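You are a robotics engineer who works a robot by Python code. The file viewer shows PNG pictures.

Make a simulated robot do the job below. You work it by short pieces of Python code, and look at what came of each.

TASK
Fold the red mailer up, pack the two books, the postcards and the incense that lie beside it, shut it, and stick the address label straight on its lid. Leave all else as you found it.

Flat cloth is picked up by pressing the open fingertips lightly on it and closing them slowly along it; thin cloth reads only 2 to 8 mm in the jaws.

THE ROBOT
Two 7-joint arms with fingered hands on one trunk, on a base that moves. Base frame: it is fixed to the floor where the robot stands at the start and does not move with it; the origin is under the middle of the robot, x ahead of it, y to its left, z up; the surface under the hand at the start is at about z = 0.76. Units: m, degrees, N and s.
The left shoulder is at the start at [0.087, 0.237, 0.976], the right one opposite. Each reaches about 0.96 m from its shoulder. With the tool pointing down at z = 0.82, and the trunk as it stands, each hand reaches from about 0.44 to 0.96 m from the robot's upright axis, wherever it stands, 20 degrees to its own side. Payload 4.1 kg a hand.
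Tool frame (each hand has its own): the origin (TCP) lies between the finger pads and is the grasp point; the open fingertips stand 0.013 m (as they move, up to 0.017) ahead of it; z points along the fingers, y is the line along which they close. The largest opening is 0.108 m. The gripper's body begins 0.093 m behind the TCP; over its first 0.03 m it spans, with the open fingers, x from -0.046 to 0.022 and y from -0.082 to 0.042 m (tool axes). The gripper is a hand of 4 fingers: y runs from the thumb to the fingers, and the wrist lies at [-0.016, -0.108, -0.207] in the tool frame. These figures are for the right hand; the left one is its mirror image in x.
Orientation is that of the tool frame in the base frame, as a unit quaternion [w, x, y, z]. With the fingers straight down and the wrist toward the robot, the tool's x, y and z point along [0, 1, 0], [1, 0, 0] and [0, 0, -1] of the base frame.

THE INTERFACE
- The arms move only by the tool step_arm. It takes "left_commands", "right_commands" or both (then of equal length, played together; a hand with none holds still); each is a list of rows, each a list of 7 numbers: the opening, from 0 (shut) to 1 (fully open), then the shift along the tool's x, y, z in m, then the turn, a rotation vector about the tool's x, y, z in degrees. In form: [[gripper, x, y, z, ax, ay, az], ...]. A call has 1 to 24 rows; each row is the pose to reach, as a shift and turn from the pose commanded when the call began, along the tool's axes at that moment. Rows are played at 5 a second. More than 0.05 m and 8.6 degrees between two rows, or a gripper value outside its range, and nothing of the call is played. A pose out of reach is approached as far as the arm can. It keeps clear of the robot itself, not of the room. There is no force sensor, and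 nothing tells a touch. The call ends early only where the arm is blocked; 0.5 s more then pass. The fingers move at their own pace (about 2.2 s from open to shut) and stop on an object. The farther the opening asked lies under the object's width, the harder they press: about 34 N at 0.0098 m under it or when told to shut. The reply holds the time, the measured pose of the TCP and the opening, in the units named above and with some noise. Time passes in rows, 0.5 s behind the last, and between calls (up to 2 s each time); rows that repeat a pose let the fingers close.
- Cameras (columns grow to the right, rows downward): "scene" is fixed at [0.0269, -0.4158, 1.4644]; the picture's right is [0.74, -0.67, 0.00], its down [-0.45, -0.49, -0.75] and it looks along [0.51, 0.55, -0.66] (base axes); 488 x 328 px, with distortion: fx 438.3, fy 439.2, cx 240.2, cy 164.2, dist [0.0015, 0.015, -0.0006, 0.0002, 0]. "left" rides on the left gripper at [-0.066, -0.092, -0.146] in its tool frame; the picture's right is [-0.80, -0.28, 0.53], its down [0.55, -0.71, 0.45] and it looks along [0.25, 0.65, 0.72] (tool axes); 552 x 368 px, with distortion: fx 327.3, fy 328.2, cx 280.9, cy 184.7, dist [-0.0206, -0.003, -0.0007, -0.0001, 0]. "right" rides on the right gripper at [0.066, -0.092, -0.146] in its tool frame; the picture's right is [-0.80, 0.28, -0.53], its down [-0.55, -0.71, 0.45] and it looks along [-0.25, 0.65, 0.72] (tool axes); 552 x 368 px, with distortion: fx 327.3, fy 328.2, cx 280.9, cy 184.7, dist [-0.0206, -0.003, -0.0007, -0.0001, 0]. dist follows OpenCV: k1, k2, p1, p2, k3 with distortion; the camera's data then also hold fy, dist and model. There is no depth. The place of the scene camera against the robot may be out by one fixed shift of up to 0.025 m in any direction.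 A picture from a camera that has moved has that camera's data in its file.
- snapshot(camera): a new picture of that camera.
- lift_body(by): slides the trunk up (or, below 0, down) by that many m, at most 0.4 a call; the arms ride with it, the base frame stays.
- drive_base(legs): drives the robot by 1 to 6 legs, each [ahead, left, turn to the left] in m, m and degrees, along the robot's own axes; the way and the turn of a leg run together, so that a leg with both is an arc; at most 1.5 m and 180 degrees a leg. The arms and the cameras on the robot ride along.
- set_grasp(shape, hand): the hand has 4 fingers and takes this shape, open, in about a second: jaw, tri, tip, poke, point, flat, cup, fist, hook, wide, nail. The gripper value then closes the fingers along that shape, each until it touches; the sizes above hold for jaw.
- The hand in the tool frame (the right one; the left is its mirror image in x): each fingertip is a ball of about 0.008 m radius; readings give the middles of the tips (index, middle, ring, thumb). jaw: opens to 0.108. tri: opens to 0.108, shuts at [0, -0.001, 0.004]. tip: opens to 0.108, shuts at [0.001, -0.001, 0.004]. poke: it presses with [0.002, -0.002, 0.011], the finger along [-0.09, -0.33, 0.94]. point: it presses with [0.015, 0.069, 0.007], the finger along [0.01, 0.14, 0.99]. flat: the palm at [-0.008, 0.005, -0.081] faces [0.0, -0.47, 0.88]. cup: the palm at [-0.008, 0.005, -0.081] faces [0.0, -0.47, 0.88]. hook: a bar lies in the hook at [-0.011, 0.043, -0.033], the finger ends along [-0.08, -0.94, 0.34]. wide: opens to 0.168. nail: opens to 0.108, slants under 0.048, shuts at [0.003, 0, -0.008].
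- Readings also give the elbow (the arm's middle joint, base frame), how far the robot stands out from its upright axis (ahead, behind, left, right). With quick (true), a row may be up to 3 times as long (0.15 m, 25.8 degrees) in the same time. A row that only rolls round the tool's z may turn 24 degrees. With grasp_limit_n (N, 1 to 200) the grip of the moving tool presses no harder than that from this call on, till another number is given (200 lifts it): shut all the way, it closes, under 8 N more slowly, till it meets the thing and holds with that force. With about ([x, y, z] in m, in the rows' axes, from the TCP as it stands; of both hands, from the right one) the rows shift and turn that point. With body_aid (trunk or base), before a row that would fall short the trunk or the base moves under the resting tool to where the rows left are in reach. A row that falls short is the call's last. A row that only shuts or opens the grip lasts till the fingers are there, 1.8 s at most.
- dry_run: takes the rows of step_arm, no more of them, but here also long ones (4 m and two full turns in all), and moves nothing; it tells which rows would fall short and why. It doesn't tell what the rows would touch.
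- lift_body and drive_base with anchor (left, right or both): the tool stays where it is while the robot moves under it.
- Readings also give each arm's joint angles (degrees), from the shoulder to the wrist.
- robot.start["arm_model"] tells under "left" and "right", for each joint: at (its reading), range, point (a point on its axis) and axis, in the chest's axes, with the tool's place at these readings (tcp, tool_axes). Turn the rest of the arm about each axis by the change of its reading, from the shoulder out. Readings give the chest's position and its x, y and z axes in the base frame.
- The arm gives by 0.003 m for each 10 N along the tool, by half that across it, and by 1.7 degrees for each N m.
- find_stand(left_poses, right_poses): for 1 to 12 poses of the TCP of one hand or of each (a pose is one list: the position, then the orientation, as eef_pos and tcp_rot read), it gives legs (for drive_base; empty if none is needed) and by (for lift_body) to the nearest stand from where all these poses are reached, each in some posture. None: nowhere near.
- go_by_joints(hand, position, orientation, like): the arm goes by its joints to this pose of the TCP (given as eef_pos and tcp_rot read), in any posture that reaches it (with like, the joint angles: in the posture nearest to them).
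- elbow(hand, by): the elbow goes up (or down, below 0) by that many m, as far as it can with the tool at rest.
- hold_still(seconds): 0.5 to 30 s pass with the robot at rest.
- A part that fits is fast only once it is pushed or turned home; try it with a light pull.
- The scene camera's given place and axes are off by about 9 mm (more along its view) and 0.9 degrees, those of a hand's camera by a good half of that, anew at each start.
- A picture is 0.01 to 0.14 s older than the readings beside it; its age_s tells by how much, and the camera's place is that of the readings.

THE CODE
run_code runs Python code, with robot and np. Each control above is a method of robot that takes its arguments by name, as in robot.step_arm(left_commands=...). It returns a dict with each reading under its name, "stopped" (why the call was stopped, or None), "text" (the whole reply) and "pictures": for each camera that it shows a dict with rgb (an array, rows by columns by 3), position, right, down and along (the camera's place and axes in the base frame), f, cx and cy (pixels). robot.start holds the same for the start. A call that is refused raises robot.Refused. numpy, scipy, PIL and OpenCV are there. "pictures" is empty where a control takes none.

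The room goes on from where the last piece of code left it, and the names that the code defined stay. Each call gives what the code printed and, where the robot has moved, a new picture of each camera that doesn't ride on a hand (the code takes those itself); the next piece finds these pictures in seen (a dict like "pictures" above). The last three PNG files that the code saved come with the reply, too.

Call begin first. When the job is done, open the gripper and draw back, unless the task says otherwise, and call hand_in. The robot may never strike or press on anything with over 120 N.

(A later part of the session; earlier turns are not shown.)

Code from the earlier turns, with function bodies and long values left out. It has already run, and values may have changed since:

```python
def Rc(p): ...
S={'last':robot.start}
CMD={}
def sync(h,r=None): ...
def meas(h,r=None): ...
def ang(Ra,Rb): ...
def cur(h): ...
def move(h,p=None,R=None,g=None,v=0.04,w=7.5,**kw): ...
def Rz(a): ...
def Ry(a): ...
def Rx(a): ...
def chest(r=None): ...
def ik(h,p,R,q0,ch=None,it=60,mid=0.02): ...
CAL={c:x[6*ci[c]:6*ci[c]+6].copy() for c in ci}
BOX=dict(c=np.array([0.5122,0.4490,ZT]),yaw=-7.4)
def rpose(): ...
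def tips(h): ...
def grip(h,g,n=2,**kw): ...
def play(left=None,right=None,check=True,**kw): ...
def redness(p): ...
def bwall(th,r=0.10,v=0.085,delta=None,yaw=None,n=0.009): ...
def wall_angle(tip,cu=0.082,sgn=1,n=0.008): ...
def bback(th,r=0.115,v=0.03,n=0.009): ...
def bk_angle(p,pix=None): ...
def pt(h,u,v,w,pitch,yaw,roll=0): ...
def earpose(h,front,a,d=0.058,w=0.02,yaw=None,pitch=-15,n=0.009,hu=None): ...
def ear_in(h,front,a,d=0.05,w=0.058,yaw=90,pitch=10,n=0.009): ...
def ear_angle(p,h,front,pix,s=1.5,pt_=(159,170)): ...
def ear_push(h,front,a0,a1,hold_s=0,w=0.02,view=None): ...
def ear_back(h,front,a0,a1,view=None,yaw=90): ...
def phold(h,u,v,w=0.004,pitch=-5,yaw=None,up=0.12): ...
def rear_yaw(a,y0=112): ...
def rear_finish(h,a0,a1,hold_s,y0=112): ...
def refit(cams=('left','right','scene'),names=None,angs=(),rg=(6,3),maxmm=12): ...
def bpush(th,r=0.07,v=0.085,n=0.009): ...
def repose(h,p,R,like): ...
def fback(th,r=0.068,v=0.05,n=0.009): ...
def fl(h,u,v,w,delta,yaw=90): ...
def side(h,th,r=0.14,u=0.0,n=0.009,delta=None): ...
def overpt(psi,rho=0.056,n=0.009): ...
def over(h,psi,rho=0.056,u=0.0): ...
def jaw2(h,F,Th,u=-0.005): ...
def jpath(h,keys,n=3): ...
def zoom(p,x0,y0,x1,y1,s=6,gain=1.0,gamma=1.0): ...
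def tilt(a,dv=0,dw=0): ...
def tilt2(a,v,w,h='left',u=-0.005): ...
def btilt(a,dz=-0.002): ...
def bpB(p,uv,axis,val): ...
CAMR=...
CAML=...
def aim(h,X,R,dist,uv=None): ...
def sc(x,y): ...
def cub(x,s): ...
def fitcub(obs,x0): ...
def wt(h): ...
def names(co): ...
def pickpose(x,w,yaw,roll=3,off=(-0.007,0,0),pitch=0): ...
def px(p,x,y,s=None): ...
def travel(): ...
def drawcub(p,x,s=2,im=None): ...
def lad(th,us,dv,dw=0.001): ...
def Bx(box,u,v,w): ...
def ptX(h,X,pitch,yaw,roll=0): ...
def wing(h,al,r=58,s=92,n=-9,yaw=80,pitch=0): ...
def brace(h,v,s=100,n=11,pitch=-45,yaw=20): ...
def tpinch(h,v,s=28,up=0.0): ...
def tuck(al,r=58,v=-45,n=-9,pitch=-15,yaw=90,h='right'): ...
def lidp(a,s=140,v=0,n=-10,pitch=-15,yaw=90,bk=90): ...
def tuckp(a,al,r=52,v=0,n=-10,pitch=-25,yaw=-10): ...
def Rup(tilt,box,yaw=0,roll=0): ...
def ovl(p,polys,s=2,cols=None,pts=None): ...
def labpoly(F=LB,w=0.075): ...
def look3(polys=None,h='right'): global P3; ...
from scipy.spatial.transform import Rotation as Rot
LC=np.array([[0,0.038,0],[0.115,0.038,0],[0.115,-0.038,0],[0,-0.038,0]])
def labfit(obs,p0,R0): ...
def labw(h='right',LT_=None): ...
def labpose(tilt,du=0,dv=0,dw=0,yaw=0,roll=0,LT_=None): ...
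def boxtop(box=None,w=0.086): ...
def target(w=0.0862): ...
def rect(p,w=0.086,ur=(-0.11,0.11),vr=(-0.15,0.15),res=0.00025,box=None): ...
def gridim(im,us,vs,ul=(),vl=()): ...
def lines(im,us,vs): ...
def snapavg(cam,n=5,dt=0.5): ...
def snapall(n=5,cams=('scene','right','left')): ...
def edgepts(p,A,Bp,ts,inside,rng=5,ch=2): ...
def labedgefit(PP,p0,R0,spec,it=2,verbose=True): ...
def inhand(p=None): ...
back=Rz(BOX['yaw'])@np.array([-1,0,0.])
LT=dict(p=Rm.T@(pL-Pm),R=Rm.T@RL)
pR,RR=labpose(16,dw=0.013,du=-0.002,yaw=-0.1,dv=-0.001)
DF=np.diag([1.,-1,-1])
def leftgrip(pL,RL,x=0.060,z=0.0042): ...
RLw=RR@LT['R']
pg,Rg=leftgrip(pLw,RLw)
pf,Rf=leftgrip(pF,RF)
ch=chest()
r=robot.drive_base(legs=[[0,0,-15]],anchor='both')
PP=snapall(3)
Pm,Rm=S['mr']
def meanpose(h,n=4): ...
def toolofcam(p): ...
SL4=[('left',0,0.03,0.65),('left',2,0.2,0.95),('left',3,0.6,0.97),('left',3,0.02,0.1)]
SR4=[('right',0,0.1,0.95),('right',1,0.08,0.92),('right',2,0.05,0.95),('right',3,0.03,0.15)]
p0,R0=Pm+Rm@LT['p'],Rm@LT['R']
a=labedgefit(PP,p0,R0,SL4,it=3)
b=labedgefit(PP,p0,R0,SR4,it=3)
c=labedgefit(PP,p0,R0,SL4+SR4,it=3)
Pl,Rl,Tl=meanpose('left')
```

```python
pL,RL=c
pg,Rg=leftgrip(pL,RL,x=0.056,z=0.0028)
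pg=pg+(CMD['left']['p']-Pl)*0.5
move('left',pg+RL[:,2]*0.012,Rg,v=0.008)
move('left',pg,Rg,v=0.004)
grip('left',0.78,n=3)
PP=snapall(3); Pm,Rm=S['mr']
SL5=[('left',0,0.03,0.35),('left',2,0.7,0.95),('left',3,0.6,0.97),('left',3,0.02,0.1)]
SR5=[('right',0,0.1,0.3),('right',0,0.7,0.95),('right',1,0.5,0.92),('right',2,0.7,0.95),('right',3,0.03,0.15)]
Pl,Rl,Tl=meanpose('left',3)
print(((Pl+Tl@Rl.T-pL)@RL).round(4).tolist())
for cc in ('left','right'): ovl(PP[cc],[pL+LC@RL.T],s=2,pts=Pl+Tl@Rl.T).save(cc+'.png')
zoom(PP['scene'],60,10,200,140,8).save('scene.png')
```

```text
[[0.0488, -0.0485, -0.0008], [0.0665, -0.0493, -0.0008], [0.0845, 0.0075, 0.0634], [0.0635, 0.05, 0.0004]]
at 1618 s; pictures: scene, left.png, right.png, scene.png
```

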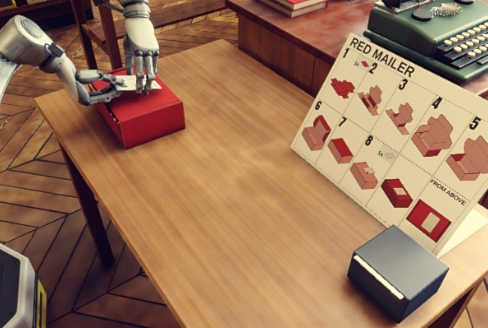

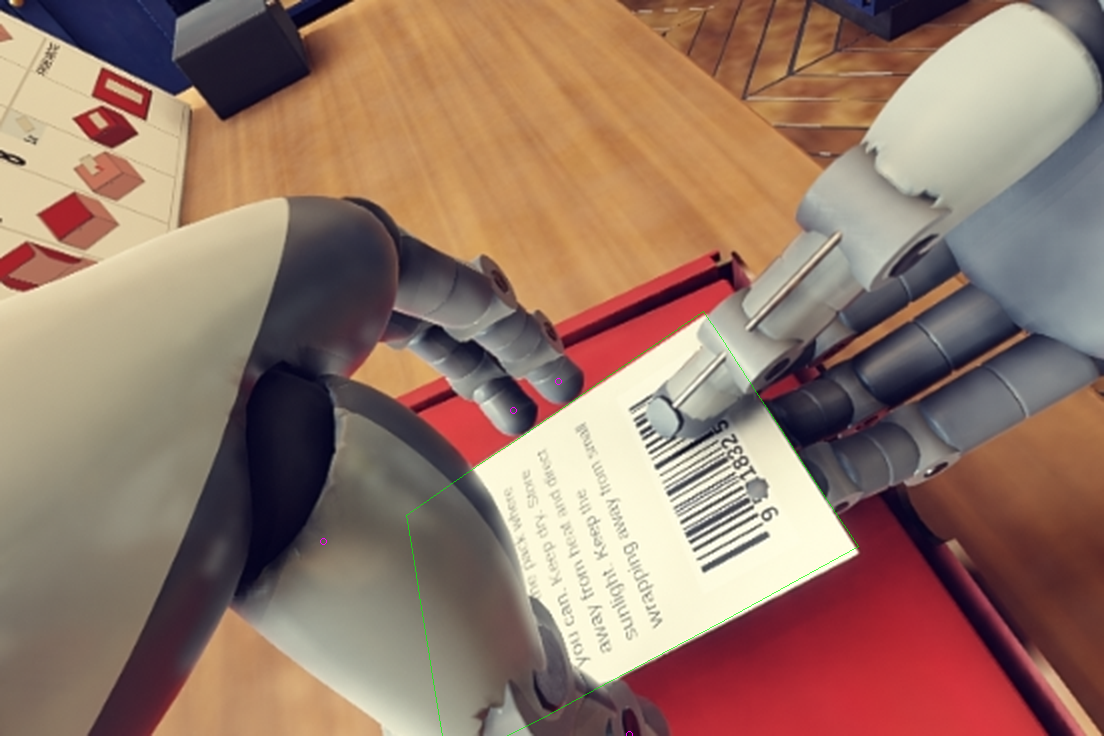

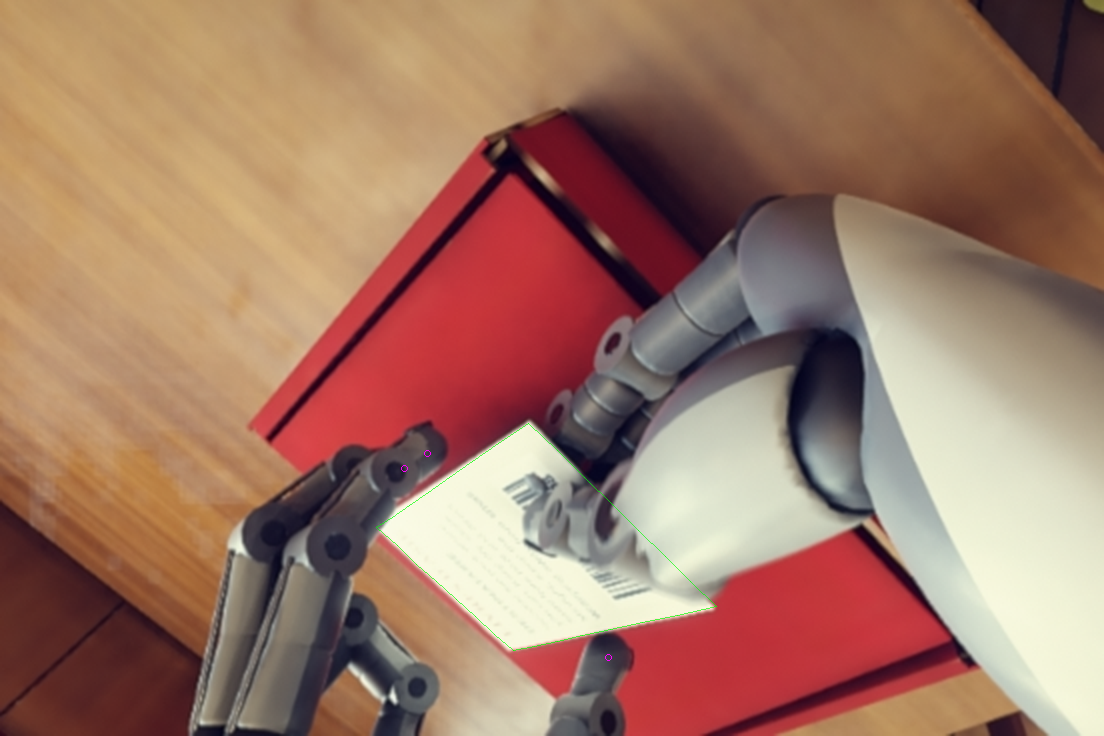

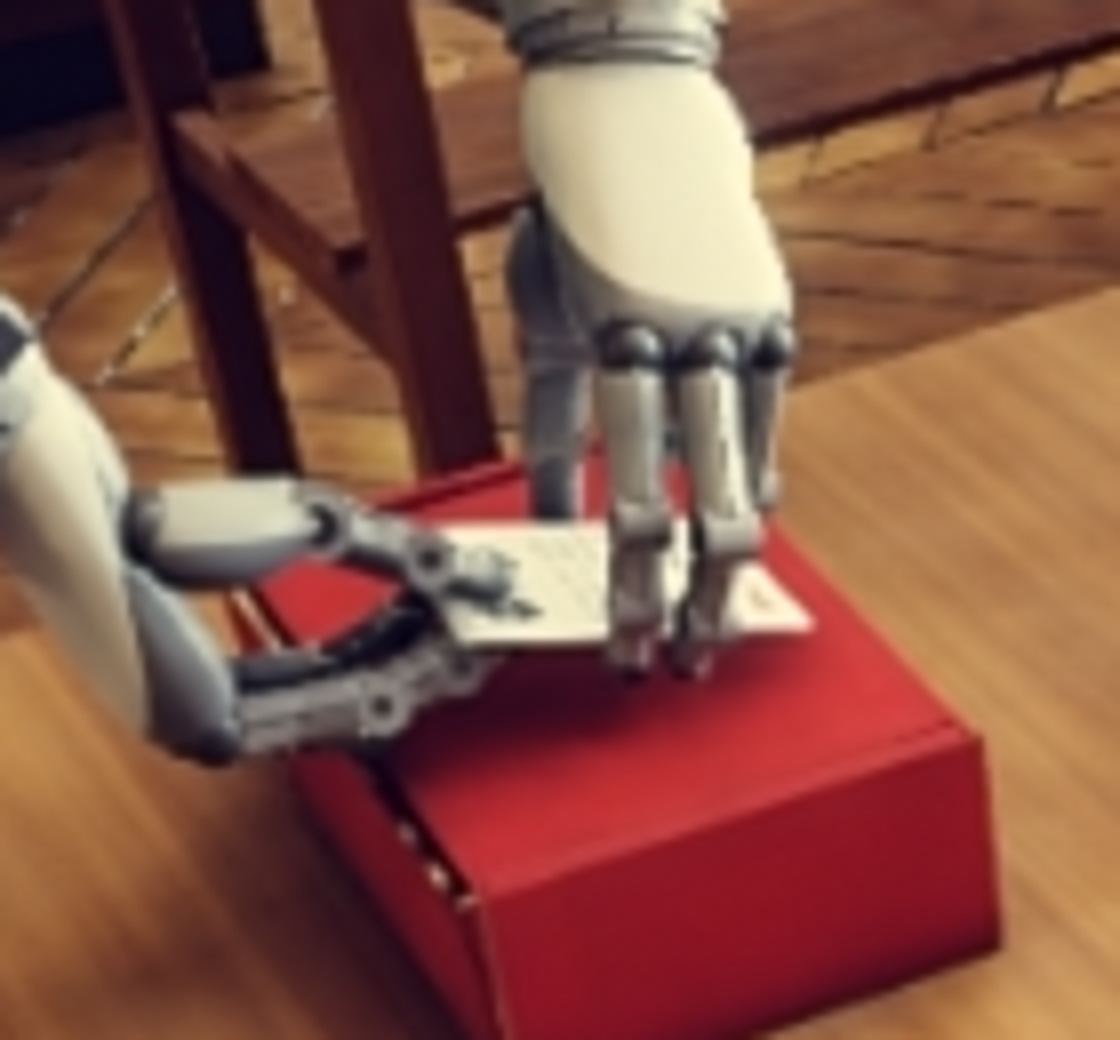

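```python
c_=cur('left'); move('left',c_[0]+RL@np.array([-0.0025,0.0,-0.0005]),v=0.002)
grip('left',0.675,n=5,grasp_limit_n=3)
print(S['last']['left_grip_width'],tips('left').round(4).tolist())
PP=snapall(2)
Pl,Rl,Tl=meanpose('left',2)
print(S['last']['left_grip_width'],((Pl+Tl@Rl.T-pL)@RL).round(4).tolist())
for cc in ('left','right'): ovl(PP[cc],[pL+LC@RL.T],s=2,pts=Pl+Tl@Rl.T).save(cc+'.png')
zoom(PP['scene'],60,10,200,140,8).save('scene.png')
```

```text
0.0728 [[-0.0101, 0.0426, 0.0039], [0.0084, 0.0421, 0.005], [0.0271, -0.0074, -0.0629], [0.005, -0.0462, 0.0024]]
0.0722 [[0.0432, -0.0441, -0.0004], [0.0617, -0.0437, -0.0016], [0.0799, 0.0053, 0.0653], [0.0586, 0.0446, 0.0013]]
at 1623 s; pictures: scene, left.png, right.png, scene.png
```

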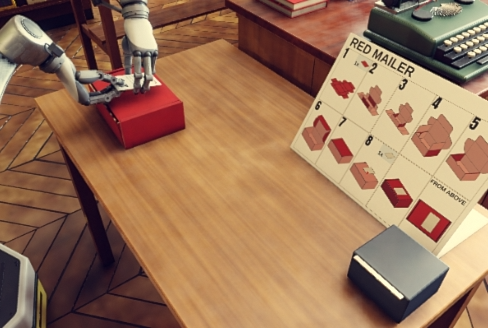

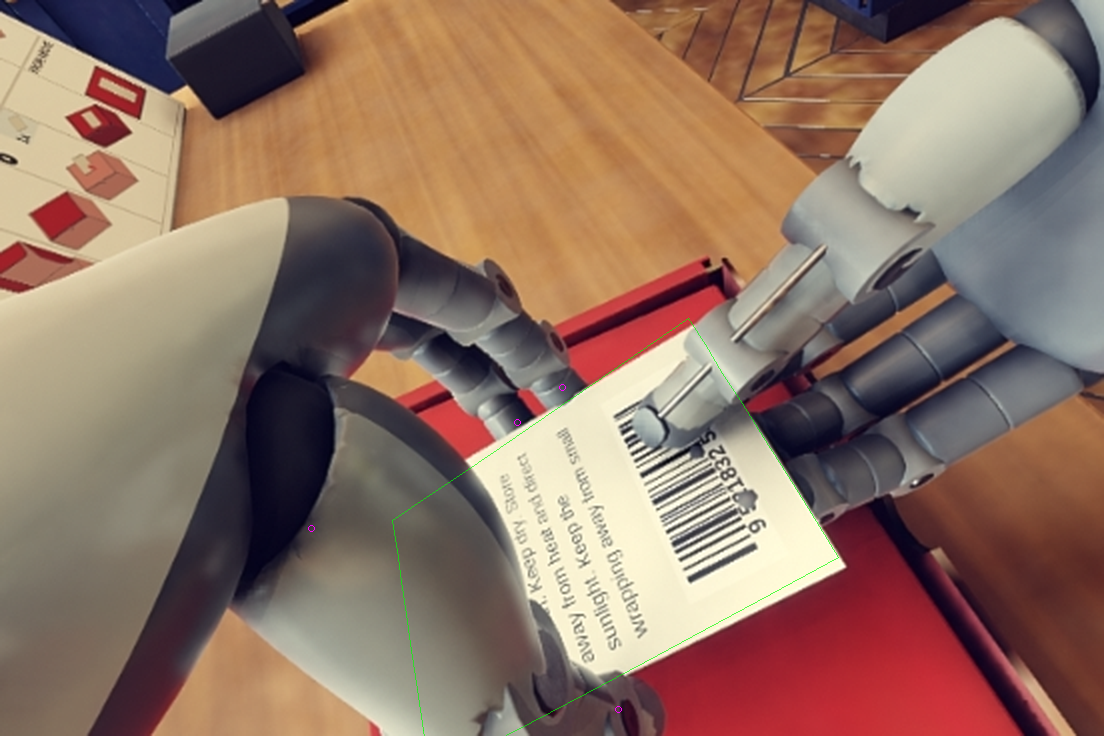

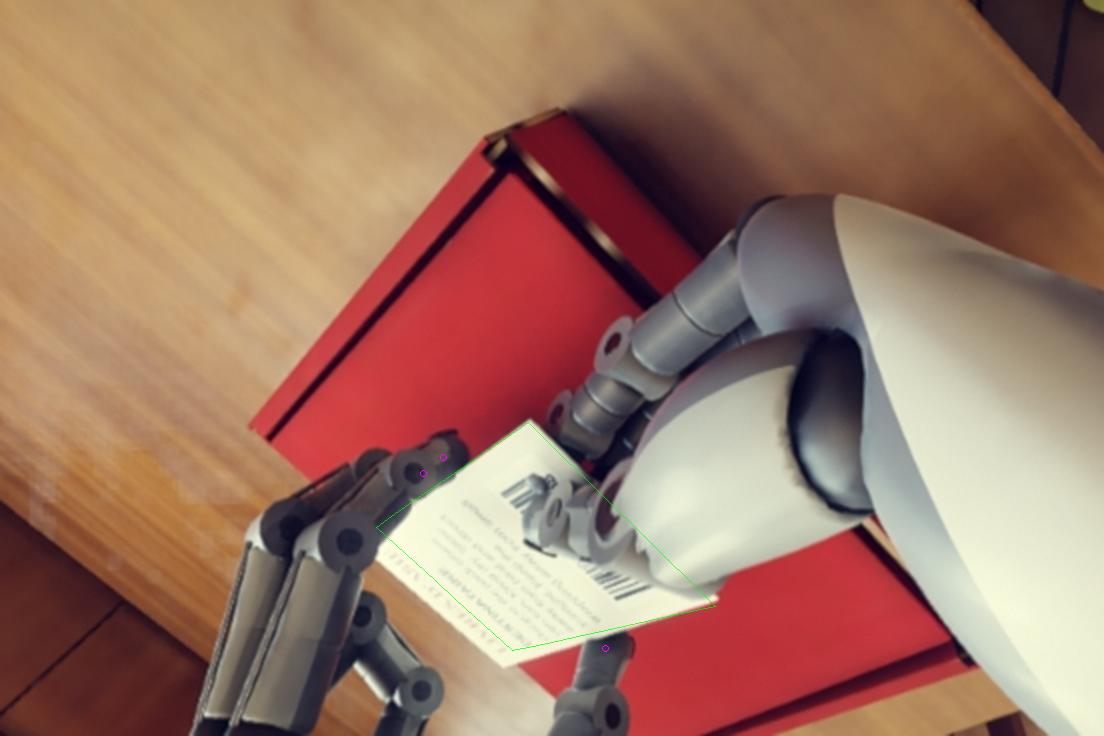

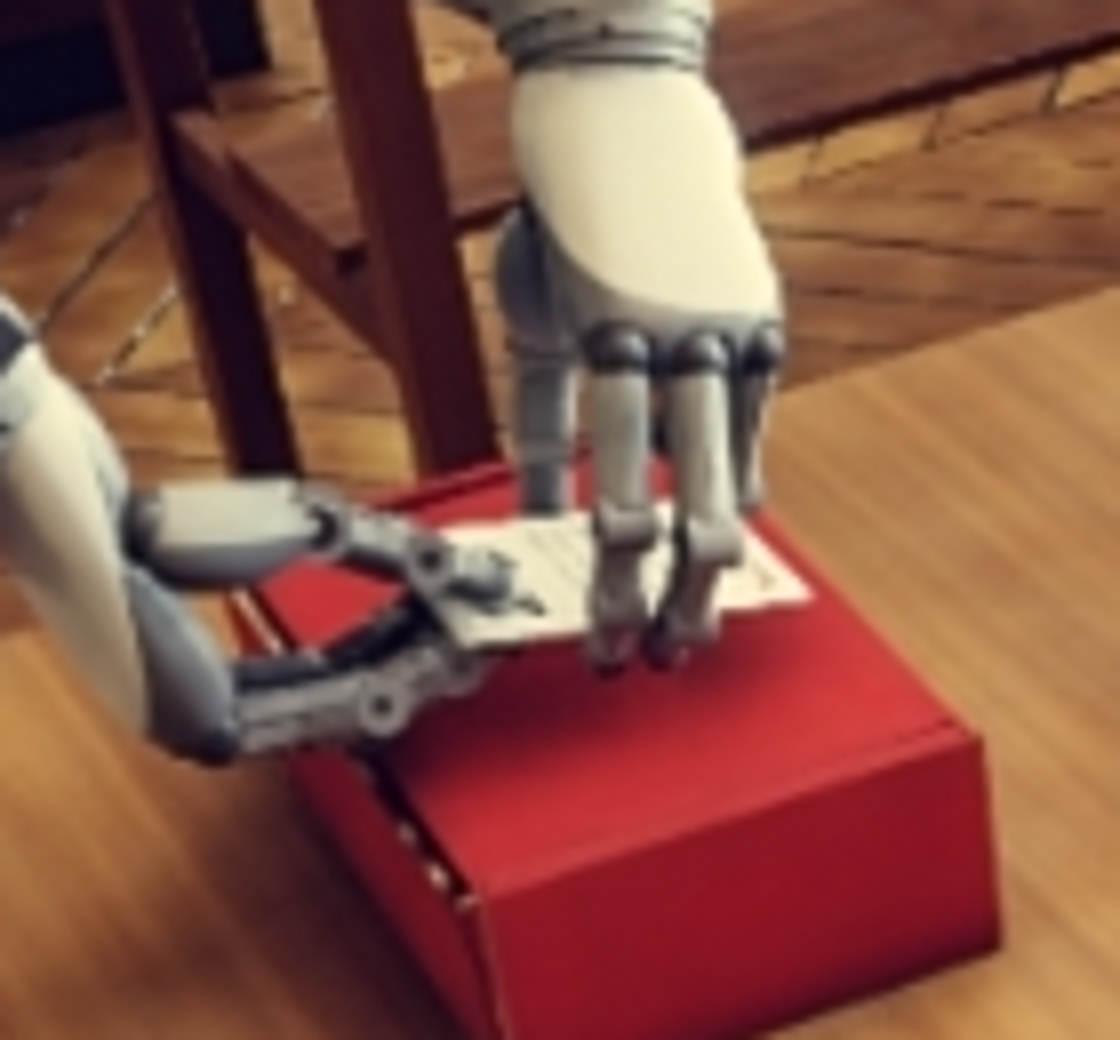

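```python
pr_,pl_=PP['right'],PP['left']
obs=[(0,px(pl_,846,567)),(3,px(pr_,530,418)),(1,px(pr_,505,668)),(0,px(pr_,719,601))]
def fit2(PP,pL,RL,spec): return labedgefit(PP,pL,RL,spec,it=4)
SL5=[('left',0,0.03,0.4),('left',2,0.72,0.92),('left',3,0.75,0.97)]
SR5=[('right',0,0.05,0.3),('right',0,0.7,0.95),('right',1,0.1,0.85),('right',2,0.75,0.95),('right',3,0.03,0.15)]
pL2,RL2=fit2(PP,pL+RL@[0,0,-0.001],RL@Ry(-4.5),SL5+SR5)
print(((Pl+Tl@Rl.T-pL2)@RL2).round(4).tolist())
for cc in ('left','right'): ovl(PP[cc],[pL2+LC@RL2.T],s=2,pts=Pl+Tl@Rl.T).save(cc+'.png')
```

```text
n 80 rms 0.84 bloom 1.15 ypr [ 0.71 10.3  -1.06]
[[-0.054, 0.0174, 0.1275], [0.0591, 0.0188, 0.107], [0.0603, -0.0572, 0.1084], [-0.0528, -0.0586, 0.1289]]
[[0.0424, -0.0448, -0.0031], [0.0607, -0.0443, -0.0059], [0.0851, 0.0024, 0.0606], [0.0582, 0.0438, 0.0002]]
at 1623 s; pictures: left.png, right.png
```

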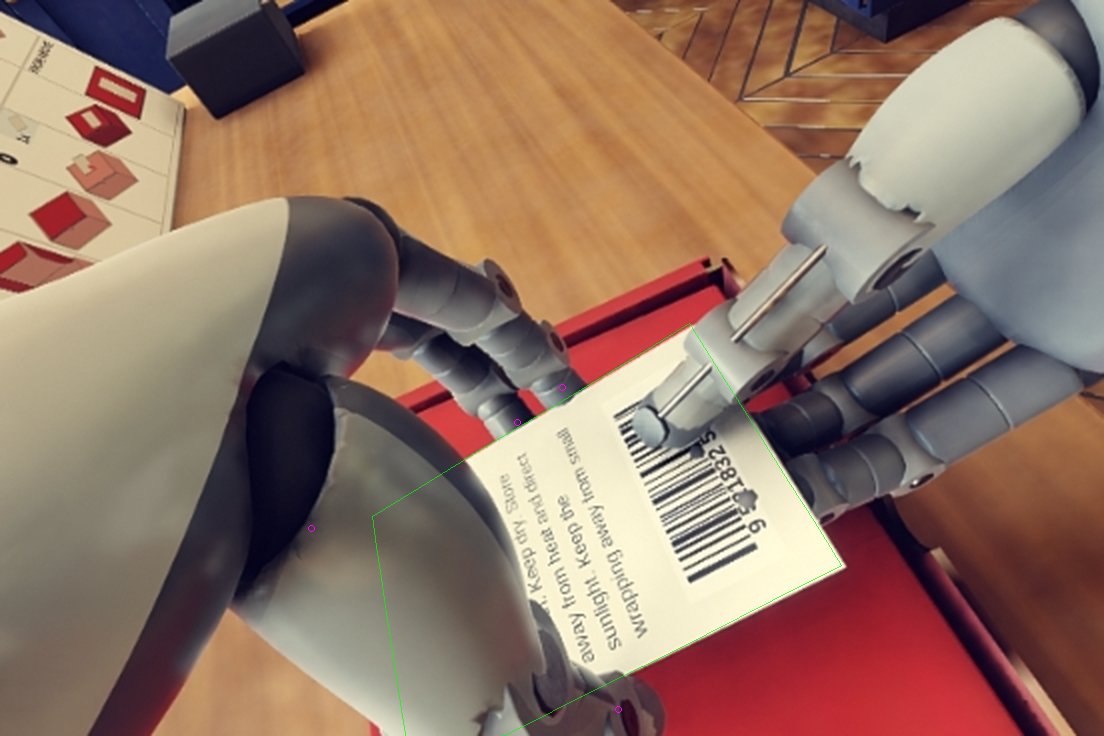

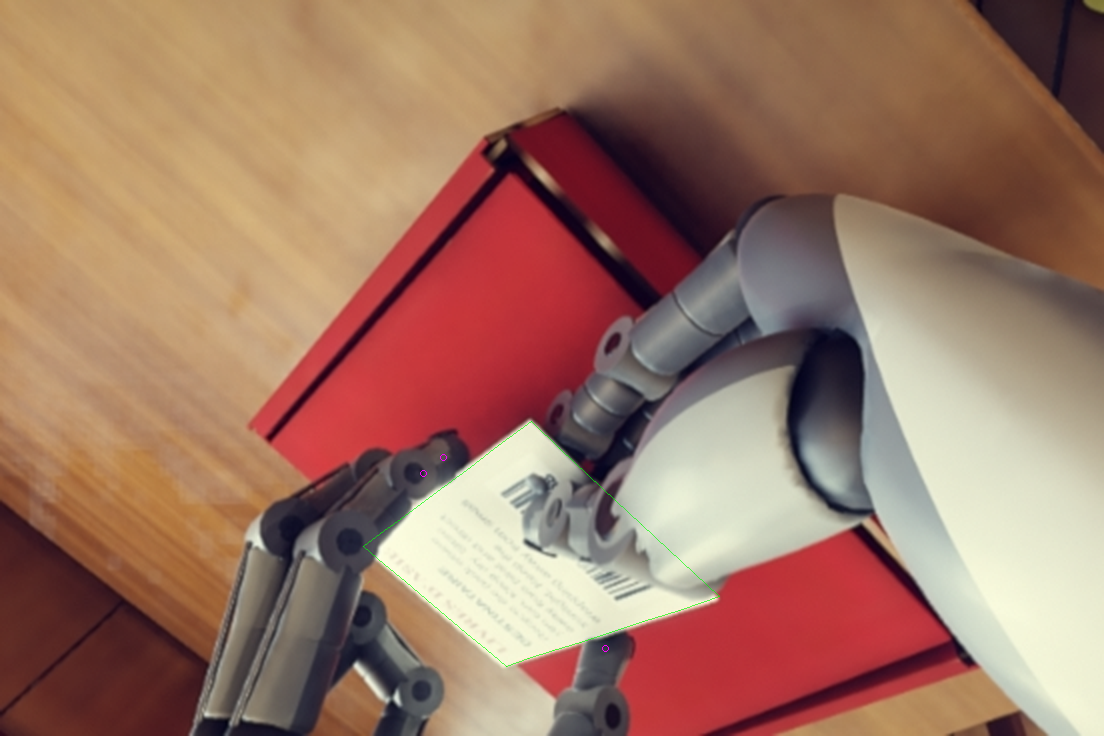

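```python
cL=cur('left')
Rt=Rz(BOX['yaw'])@Ry(10.5)@Rx(-2.5)   # label-like frame for the left hand, thumb side lower
off=CMD['left']['p']-Pl
pn=pL2+RL2@np.array([0.0545,0,0])+Rt[:,2]*(0.0037-0.0042)
print((pn-Pl).round(4),off.round(4))
move('left',pn+off*0.5,Rt@DF,v=0.001,w=1.2)
PP=snapall(2); Pl,Rl,Tl=meanpose('left',2)
pL2,RL2=fit2(PP,pL2,RL2,SL5+SR5)
print(S['last']['left_grip_width'],((Pl+Tl@Rl.T-pL2)@RL2).round(4).tolist())
for cc in ('left','right'): ovl(PP[cc],[pL2+LC@RL2.T],s=2,pts=Pl+Tl@Rl.T).save(cc+'.png')
zoom(PP['right'],190,200,370,360,6).save('z.png')
```

```text
[ 0.0014  0.0022 -0.0021] [ 0.      0.0023 -0.0012]
n 75 rms 0.42 bloom 0.67 ypr [3.39 8.85 0.6 ]
[[-0.057, 0.0164, 0.13], [0.0565, 0.0231, 0.1123], [0.0608, -0.0528, 0.1115], [-0.0526, -0.0595, 0.1292]]
0.0717 [[0.0425, -0.0438, -0.0048], [0.0609, -0.0444, -0.0064], [0.0836, 0.0064, 0.0578], [0.0626, 0.044, -0.0074]]
at 1628 s; pictures: scene, left.png, right.png, z.png
```

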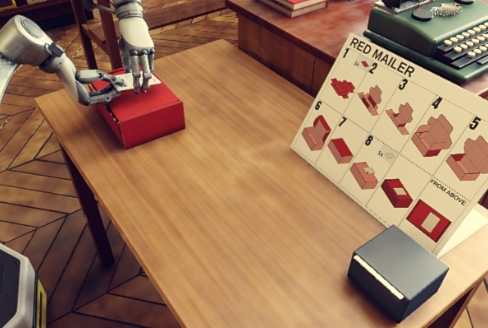

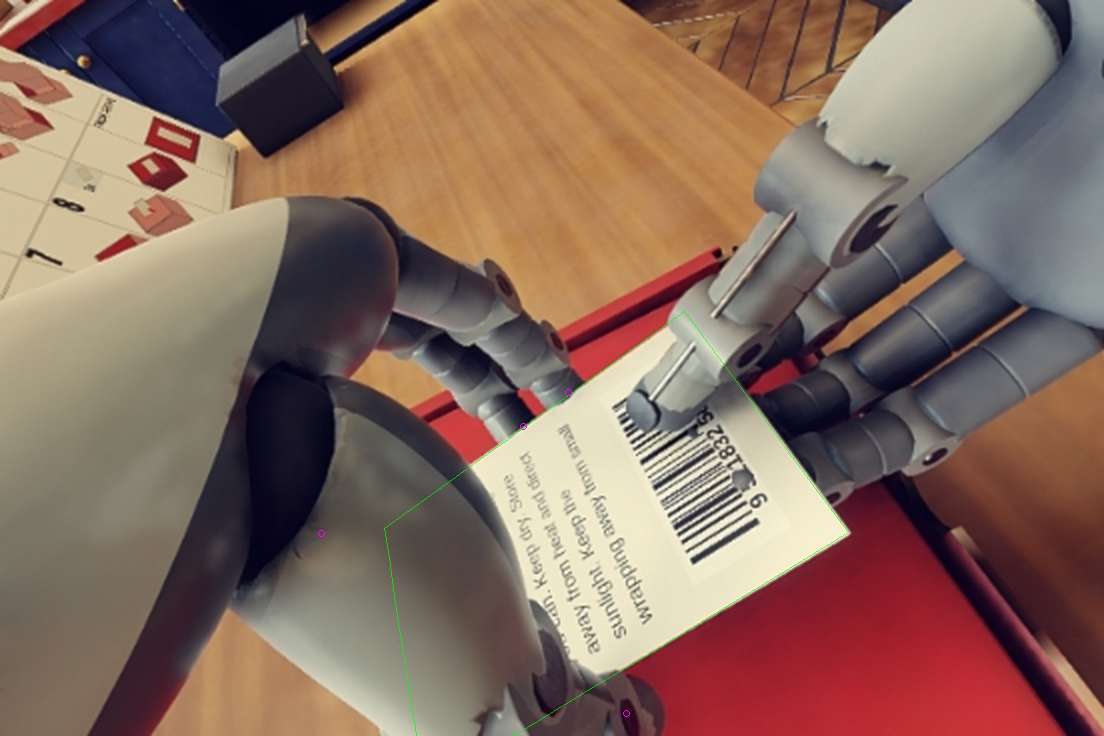

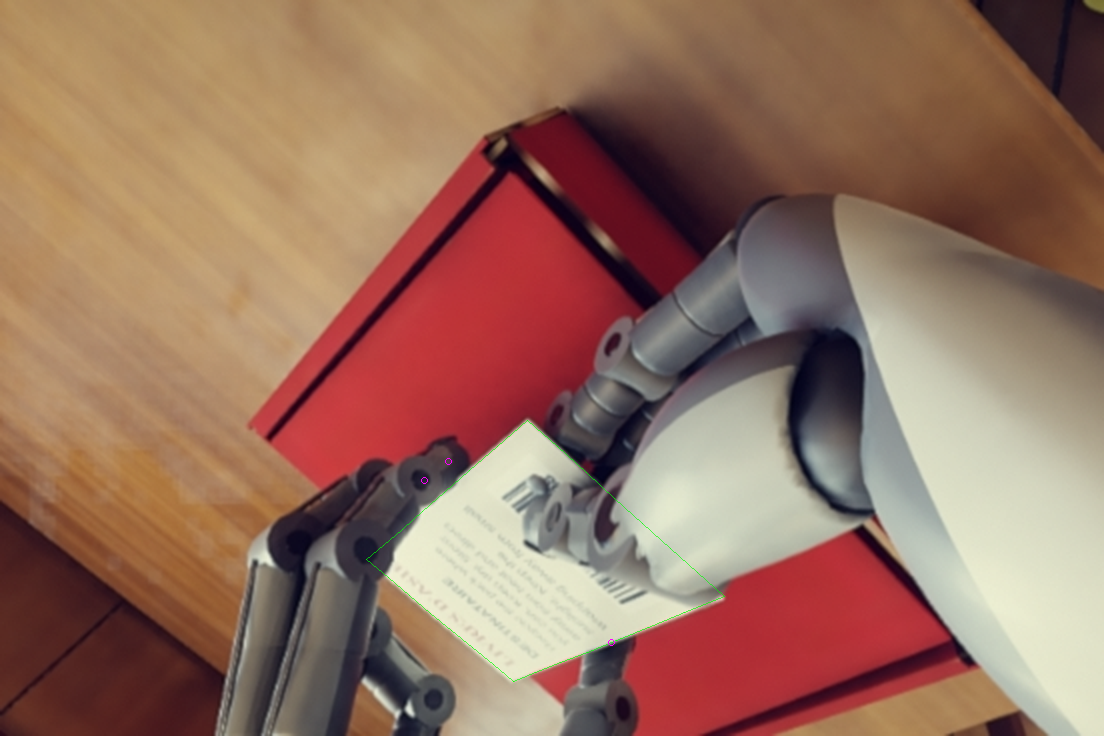

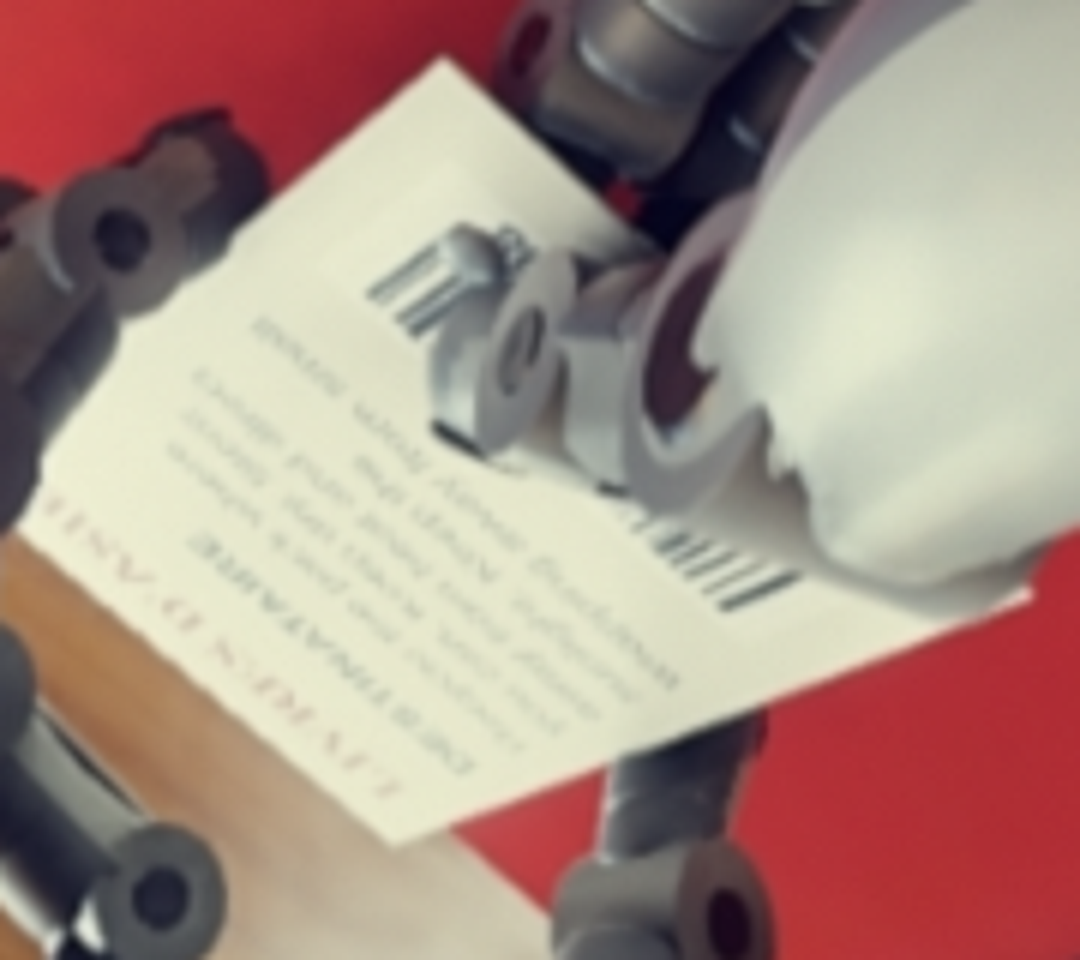

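```python
cL=cur('left'); cR=cur('right')
piv=pL2+RL2@np.array([0.016,0,0]); vax=Rz(BOX['yaw'])[:,1]
def rotboth(a,dz,n):
    L_=[];R_=[]
    for k in range(1,n+1):
        Q=Rot.from_rotvec(vax*np.radians(a*k/n)).as_matrix(); d=np.array([0,0,dz*k/n])
        L_.append((piv+Q@(cL[0]-piv)+d,Q@cL[1],cL[2])); R_.append((piv+Q@(cR[0]-piv)+d,Q@cR[1],cR[2]))
    return L_,R_,Q
L_,R_,Q=rotboth(-5,0.003,5)
play(left=L_,right=R_)
pL2,RL2=piv+Q@(pL2-piv)+[0,0,0.003],Q@RL2
grip('right',0.10,n=4)
PP=snapall(1)
for cc in ('left','right'): ovl(PP[cc],[pL2+LC@RL2.T],s=2,pts=wt('left')).save(cc+'.png')
zoom(PP['scene'],60,10,200,140,8).save('scene.png')
print(tips('right').round(4).tolist())
```

```text
[[0.0094, 0.0133, 0.0047], [-0.0104, 0.0135, 0.004], [-0.0279, 0.0137, 0.0003], [0.0003, -0.0144, 0.004]]
at 1632 s; pictures: scene, left.png, right.png, scene.png
```

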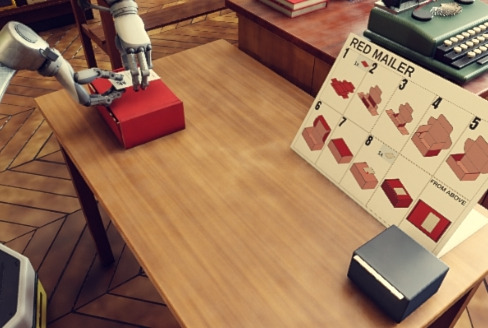

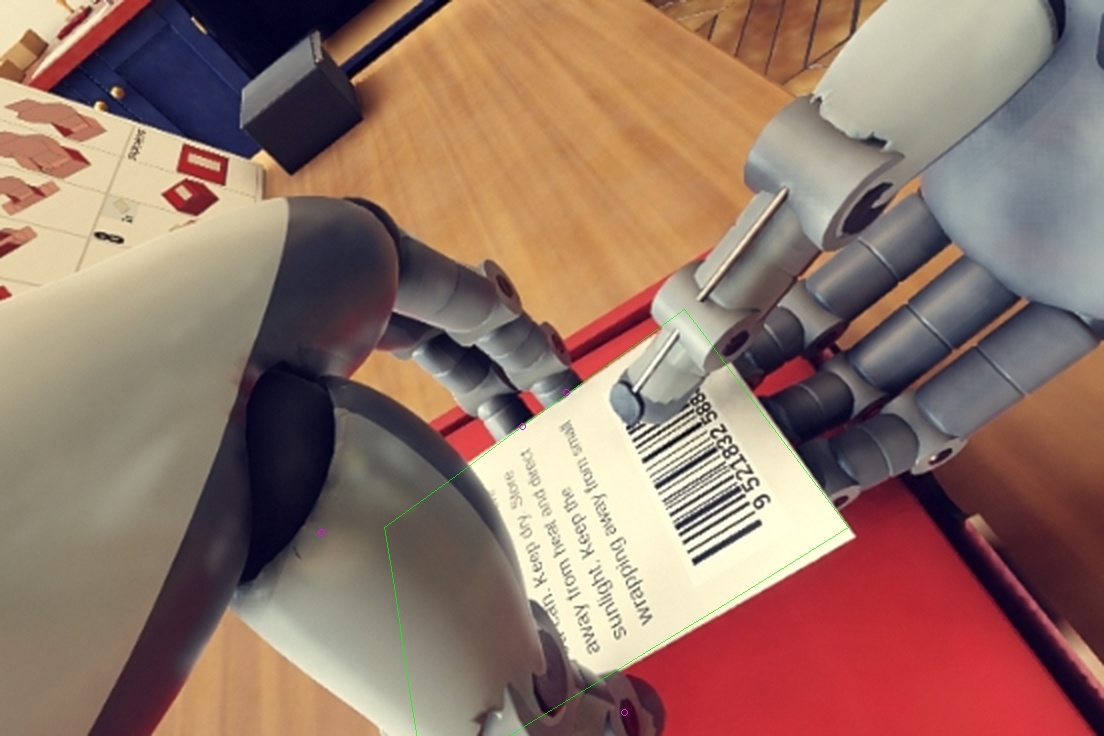

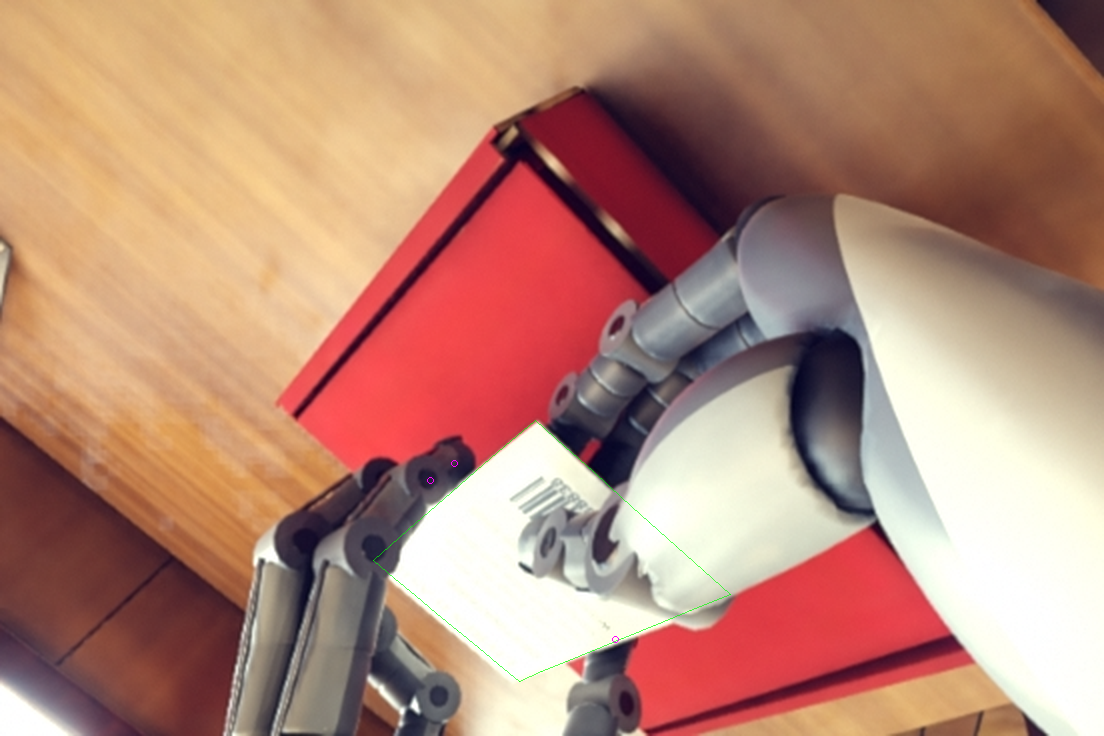

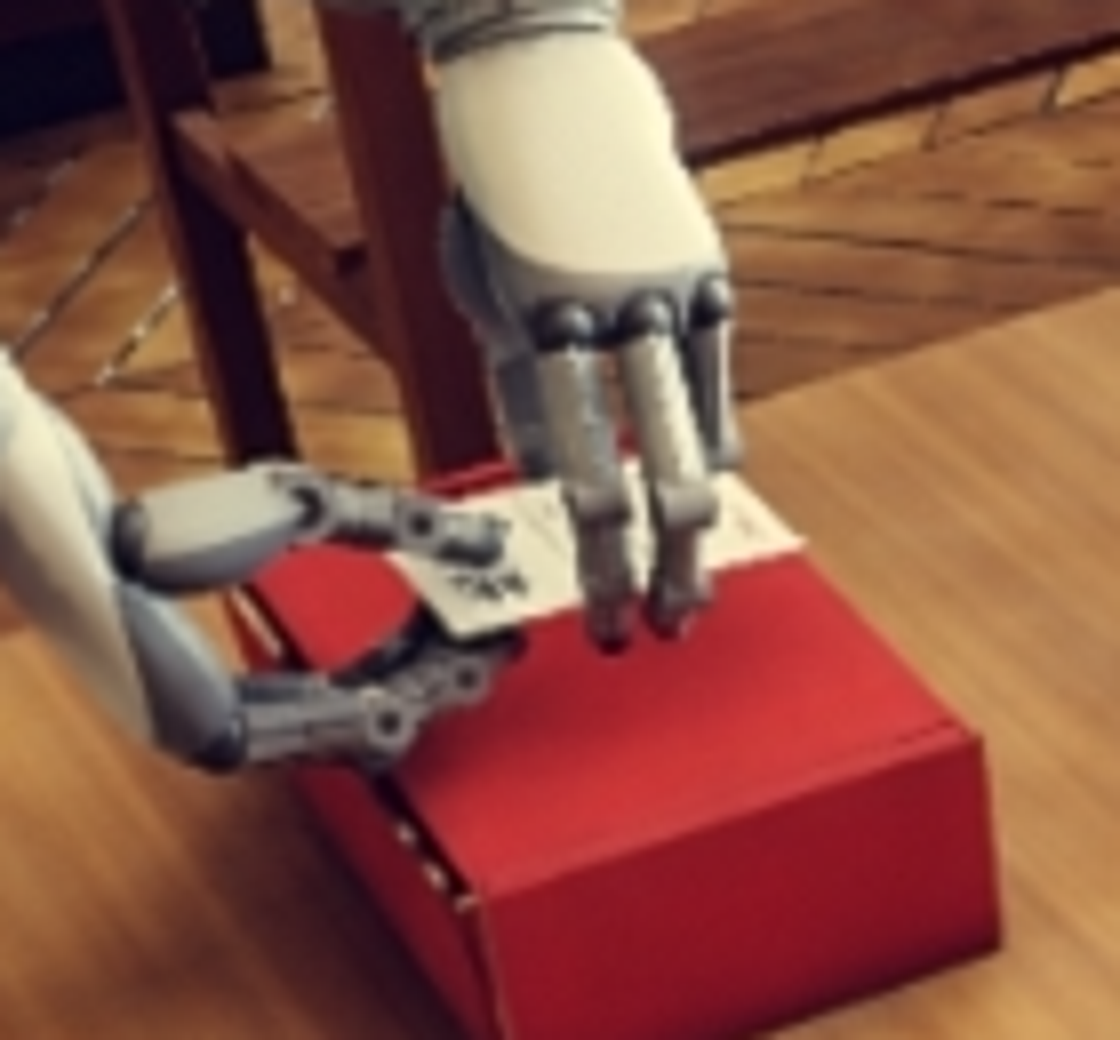

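```python
cR=cur('right')
move('right',cR[0]-RL2[:,0]*0.035+[0,0,0.001],v=0.004)
move('right',cR[0]-RL2[:,0]*0.07+[0,0,0.02],v=0.01)
PP=snapall(2)
for cc in ('left','right'): ovl(PP[cc],[pL2+LC@RL2.T],s=2,pts=wt('left')).save(cc+'.png')
zoom(PP['scene'],60,10,200,140,8).save('scene.png')
```

```text
at 1636 s; pictures: scene, left.png, right.png, scene.png
```

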